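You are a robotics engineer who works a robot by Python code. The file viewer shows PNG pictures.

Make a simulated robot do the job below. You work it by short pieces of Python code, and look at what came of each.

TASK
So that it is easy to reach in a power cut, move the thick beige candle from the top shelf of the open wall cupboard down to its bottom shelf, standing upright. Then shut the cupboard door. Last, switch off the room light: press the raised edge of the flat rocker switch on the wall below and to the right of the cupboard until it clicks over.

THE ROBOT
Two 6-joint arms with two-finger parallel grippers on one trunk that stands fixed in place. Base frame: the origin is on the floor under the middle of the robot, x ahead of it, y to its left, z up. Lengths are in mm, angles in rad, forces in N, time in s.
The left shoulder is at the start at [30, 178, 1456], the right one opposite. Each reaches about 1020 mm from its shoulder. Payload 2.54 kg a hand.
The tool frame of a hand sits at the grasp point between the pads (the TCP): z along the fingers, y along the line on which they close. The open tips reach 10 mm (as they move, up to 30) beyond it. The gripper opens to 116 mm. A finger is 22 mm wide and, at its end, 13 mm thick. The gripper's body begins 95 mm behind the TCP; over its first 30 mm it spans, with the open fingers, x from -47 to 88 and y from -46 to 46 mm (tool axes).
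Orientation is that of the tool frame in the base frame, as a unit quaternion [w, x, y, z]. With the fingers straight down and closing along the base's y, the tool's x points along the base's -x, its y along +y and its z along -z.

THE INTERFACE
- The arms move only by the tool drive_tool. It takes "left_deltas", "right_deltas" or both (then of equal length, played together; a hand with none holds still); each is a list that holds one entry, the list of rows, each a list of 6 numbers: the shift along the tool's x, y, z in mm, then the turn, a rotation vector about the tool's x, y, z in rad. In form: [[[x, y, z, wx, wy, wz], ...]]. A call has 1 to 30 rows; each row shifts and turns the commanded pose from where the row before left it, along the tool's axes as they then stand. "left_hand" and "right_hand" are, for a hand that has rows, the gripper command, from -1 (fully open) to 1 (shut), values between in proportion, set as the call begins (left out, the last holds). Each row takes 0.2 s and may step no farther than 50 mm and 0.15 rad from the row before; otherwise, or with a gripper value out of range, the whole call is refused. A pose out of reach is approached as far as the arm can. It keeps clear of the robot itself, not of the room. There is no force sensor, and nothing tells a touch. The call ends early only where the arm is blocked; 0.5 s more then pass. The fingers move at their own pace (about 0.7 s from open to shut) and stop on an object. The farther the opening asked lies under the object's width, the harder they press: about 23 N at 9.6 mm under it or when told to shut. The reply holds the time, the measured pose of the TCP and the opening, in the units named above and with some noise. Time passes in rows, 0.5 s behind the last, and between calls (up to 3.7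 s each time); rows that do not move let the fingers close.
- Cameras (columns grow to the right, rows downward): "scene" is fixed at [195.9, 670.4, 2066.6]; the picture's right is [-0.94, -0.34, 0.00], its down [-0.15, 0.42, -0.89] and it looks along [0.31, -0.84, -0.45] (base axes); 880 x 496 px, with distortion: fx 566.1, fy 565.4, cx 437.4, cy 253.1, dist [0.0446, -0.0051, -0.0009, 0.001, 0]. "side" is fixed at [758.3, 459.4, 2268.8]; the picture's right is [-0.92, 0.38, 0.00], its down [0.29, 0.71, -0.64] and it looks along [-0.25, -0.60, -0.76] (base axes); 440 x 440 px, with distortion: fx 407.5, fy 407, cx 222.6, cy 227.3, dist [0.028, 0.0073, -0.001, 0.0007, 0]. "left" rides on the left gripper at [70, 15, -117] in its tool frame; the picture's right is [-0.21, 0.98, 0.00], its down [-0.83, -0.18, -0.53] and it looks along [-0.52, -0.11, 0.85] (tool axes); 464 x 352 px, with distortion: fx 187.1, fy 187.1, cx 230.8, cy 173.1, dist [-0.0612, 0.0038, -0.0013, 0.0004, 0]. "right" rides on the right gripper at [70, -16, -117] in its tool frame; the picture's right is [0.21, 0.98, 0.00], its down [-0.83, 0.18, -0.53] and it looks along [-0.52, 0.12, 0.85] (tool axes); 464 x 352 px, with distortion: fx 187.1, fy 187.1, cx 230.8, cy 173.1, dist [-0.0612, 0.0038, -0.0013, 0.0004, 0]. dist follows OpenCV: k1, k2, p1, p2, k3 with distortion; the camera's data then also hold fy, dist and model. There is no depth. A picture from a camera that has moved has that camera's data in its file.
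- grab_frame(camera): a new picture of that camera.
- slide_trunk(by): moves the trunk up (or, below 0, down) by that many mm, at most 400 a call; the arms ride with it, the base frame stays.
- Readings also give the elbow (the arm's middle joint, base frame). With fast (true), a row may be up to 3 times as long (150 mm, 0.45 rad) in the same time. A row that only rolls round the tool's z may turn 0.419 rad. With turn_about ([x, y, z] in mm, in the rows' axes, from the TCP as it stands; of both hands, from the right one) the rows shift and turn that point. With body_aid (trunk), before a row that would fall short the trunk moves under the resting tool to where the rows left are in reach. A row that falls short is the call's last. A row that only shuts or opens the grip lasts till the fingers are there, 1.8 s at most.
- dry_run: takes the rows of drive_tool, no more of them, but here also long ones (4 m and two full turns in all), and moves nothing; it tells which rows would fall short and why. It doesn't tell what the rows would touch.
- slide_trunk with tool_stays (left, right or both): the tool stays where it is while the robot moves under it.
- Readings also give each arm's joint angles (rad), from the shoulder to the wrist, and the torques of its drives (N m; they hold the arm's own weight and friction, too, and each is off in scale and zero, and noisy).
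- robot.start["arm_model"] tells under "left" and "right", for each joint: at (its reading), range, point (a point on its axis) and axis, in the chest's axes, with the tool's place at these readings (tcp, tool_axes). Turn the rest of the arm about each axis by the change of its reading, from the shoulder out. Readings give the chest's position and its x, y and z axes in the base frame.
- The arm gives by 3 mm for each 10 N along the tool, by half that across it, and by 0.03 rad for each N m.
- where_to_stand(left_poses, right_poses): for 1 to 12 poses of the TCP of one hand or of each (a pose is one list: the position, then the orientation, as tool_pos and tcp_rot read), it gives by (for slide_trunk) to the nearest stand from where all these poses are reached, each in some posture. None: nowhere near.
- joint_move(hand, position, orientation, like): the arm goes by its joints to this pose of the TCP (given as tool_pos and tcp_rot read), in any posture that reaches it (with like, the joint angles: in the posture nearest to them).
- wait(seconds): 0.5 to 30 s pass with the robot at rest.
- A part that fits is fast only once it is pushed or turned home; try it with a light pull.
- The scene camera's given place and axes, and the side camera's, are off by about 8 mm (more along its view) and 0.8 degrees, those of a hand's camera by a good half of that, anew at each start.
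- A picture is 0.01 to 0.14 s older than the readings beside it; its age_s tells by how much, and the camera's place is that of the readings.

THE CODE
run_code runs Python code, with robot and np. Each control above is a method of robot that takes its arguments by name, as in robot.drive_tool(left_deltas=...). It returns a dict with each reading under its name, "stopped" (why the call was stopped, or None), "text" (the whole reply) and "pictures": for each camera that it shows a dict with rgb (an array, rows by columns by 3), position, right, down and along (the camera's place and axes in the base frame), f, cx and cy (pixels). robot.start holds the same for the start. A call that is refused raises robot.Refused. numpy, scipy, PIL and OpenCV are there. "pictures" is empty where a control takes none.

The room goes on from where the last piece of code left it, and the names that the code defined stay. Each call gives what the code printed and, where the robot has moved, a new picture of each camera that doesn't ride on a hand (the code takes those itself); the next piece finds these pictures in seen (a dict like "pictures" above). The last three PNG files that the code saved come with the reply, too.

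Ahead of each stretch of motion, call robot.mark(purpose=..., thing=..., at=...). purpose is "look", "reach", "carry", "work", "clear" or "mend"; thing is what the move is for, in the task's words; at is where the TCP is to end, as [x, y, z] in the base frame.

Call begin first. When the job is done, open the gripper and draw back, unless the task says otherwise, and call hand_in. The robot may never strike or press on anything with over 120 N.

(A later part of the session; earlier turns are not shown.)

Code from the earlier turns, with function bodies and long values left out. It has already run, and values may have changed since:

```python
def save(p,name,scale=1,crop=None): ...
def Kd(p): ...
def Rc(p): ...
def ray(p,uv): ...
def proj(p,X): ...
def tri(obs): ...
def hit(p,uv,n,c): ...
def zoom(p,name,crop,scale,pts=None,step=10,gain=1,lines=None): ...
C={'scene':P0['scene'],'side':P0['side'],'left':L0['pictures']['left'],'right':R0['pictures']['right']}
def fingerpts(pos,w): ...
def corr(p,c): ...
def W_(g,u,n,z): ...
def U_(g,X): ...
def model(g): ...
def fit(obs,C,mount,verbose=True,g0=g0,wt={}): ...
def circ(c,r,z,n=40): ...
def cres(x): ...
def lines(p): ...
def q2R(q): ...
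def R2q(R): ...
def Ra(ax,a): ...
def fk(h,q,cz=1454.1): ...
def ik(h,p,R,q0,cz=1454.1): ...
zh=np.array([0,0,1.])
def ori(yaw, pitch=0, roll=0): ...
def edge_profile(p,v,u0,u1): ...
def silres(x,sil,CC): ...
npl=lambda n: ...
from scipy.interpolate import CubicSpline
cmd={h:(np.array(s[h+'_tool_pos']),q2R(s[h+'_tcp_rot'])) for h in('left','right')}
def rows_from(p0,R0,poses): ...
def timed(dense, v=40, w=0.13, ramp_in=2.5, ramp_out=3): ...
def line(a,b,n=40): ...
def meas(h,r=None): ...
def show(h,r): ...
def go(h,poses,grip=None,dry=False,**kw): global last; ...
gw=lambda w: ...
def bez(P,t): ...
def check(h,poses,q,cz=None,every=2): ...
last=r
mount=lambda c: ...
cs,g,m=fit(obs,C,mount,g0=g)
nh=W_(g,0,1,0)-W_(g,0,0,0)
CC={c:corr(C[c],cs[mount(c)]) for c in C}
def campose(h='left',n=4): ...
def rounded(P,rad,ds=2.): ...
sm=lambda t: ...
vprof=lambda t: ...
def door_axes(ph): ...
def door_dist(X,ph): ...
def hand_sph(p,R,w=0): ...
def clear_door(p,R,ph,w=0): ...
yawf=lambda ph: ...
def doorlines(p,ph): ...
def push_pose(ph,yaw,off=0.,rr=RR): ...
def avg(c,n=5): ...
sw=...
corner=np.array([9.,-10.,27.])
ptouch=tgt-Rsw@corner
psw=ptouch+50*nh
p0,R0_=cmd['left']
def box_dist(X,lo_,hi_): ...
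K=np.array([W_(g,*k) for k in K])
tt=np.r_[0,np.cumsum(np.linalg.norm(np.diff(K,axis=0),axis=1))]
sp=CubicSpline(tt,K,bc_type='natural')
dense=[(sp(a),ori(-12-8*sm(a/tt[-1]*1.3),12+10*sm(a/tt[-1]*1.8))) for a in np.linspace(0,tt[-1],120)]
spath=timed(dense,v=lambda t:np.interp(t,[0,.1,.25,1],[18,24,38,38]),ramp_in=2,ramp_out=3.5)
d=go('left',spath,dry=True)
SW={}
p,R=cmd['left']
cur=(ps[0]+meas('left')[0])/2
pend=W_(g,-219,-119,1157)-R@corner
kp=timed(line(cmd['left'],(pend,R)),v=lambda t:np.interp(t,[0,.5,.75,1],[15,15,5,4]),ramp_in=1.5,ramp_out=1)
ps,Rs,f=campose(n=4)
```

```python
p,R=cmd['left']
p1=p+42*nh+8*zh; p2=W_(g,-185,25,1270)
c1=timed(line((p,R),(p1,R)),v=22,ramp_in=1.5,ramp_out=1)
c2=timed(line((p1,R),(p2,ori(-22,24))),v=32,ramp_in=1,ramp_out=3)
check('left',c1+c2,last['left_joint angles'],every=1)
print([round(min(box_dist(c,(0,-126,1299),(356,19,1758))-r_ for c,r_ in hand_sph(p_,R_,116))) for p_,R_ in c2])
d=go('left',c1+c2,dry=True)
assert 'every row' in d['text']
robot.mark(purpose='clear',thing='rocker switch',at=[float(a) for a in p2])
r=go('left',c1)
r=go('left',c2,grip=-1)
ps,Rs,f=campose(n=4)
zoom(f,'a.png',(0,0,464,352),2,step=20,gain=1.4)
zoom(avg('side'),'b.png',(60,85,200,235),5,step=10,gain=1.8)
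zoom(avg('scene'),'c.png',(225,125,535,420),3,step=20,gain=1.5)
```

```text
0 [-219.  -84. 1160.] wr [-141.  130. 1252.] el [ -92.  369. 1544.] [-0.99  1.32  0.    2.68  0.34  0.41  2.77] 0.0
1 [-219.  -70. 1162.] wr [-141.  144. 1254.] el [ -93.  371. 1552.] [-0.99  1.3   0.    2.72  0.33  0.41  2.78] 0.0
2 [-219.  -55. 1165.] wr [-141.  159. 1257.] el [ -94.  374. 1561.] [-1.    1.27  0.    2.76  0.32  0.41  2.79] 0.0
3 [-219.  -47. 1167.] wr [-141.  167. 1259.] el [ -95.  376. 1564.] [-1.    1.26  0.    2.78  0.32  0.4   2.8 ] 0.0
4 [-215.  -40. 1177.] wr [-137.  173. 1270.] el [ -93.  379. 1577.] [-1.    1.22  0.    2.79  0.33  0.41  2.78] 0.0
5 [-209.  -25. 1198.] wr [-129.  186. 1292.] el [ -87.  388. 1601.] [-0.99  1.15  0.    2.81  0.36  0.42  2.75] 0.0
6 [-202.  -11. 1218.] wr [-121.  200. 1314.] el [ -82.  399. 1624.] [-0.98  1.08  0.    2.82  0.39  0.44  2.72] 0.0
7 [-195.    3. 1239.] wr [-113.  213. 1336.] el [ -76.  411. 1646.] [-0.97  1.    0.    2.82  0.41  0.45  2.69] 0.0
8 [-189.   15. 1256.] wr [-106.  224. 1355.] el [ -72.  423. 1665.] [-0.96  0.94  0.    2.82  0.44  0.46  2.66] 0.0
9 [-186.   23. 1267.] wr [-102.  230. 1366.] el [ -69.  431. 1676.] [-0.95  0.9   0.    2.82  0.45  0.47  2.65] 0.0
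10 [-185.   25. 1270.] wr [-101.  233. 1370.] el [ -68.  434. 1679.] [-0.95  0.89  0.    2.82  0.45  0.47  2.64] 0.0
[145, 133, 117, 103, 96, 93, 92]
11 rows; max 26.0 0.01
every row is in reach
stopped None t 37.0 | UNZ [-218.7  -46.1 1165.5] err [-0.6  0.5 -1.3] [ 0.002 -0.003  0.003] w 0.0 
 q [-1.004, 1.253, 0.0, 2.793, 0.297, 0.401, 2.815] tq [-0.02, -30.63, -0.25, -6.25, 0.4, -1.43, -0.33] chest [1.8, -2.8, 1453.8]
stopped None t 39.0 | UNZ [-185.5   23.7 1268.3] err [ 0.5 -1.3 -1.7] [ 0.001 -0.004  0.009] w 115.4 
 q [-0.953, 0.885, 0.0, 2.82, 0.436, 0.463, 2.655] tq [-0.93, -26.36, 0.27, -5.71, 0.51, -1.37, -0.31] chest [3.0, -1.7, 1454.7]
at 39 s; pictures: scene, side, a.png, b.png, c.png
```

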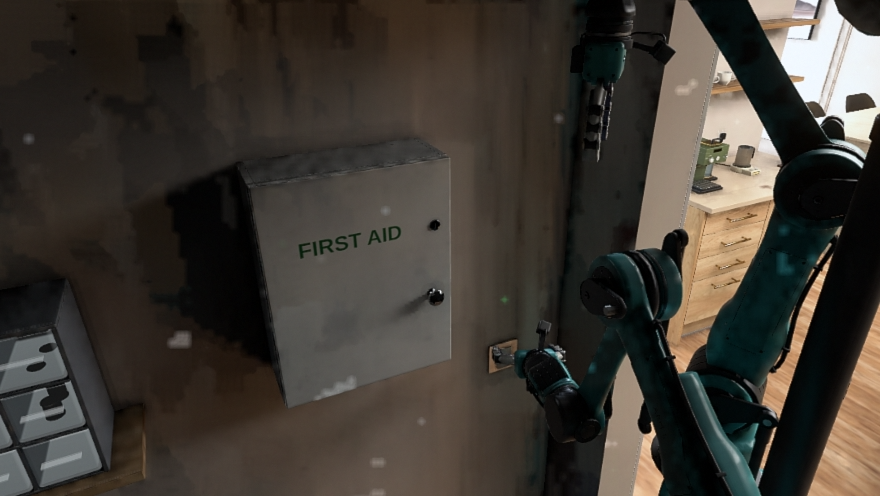

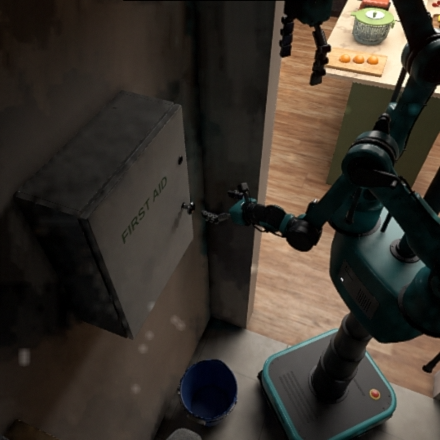

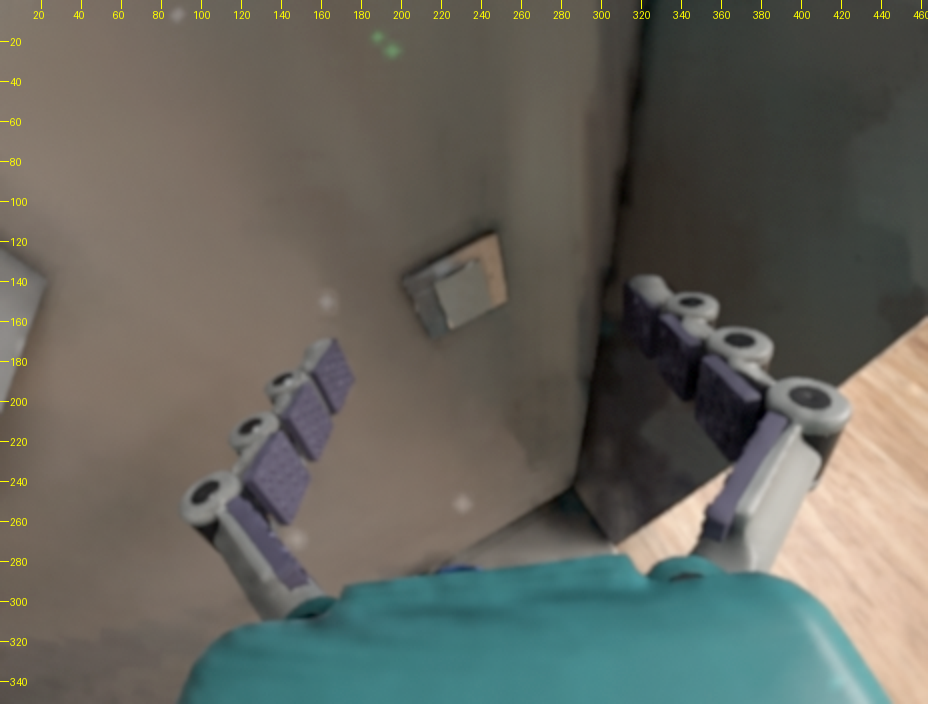

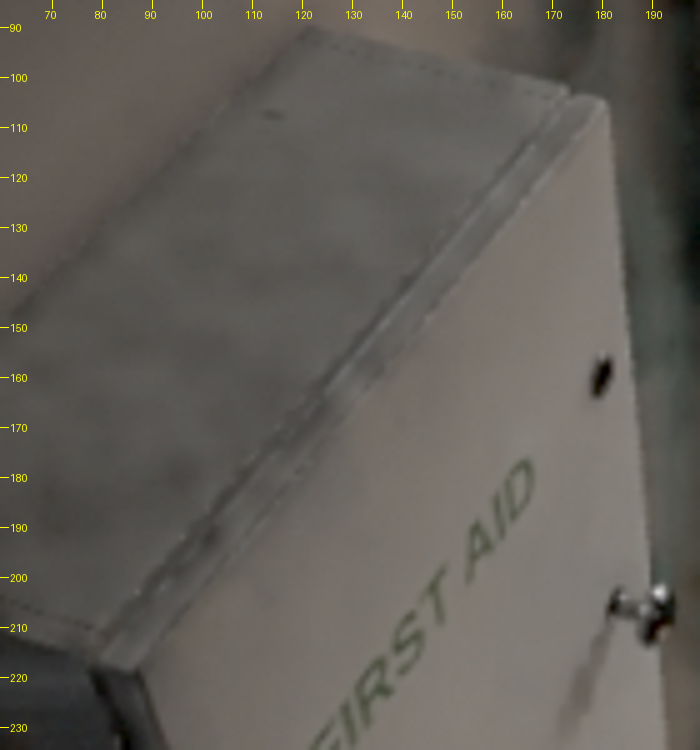

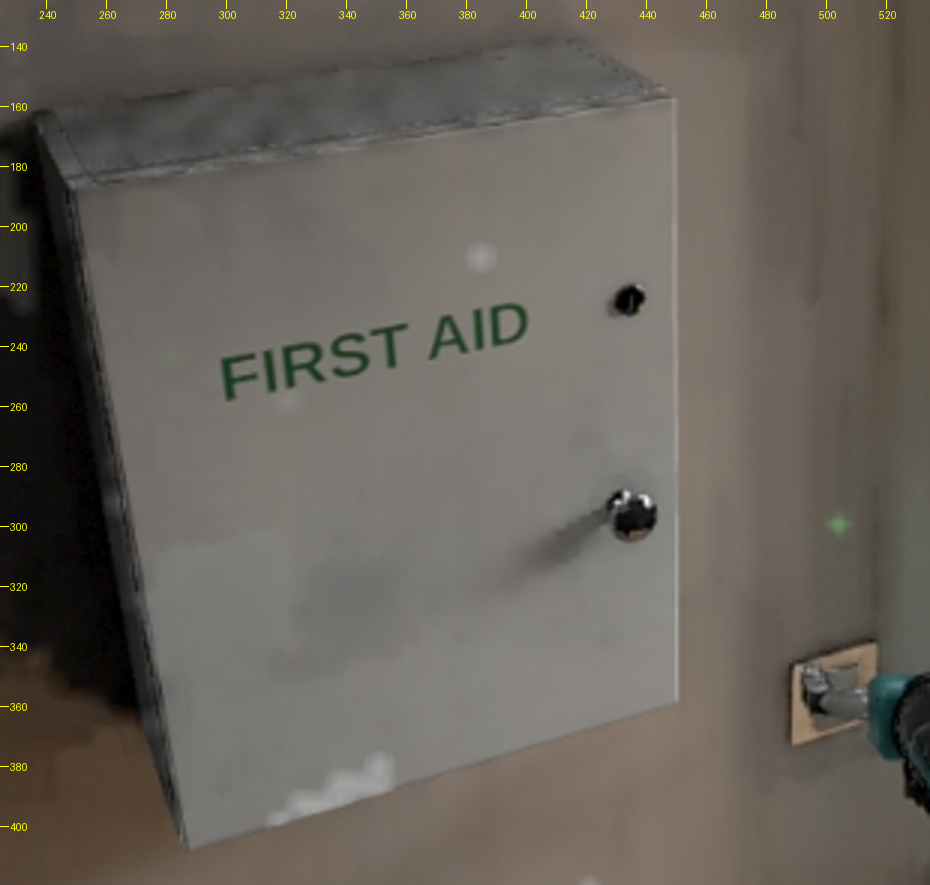

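Request:
hand_in()

```text
Handed in.
```

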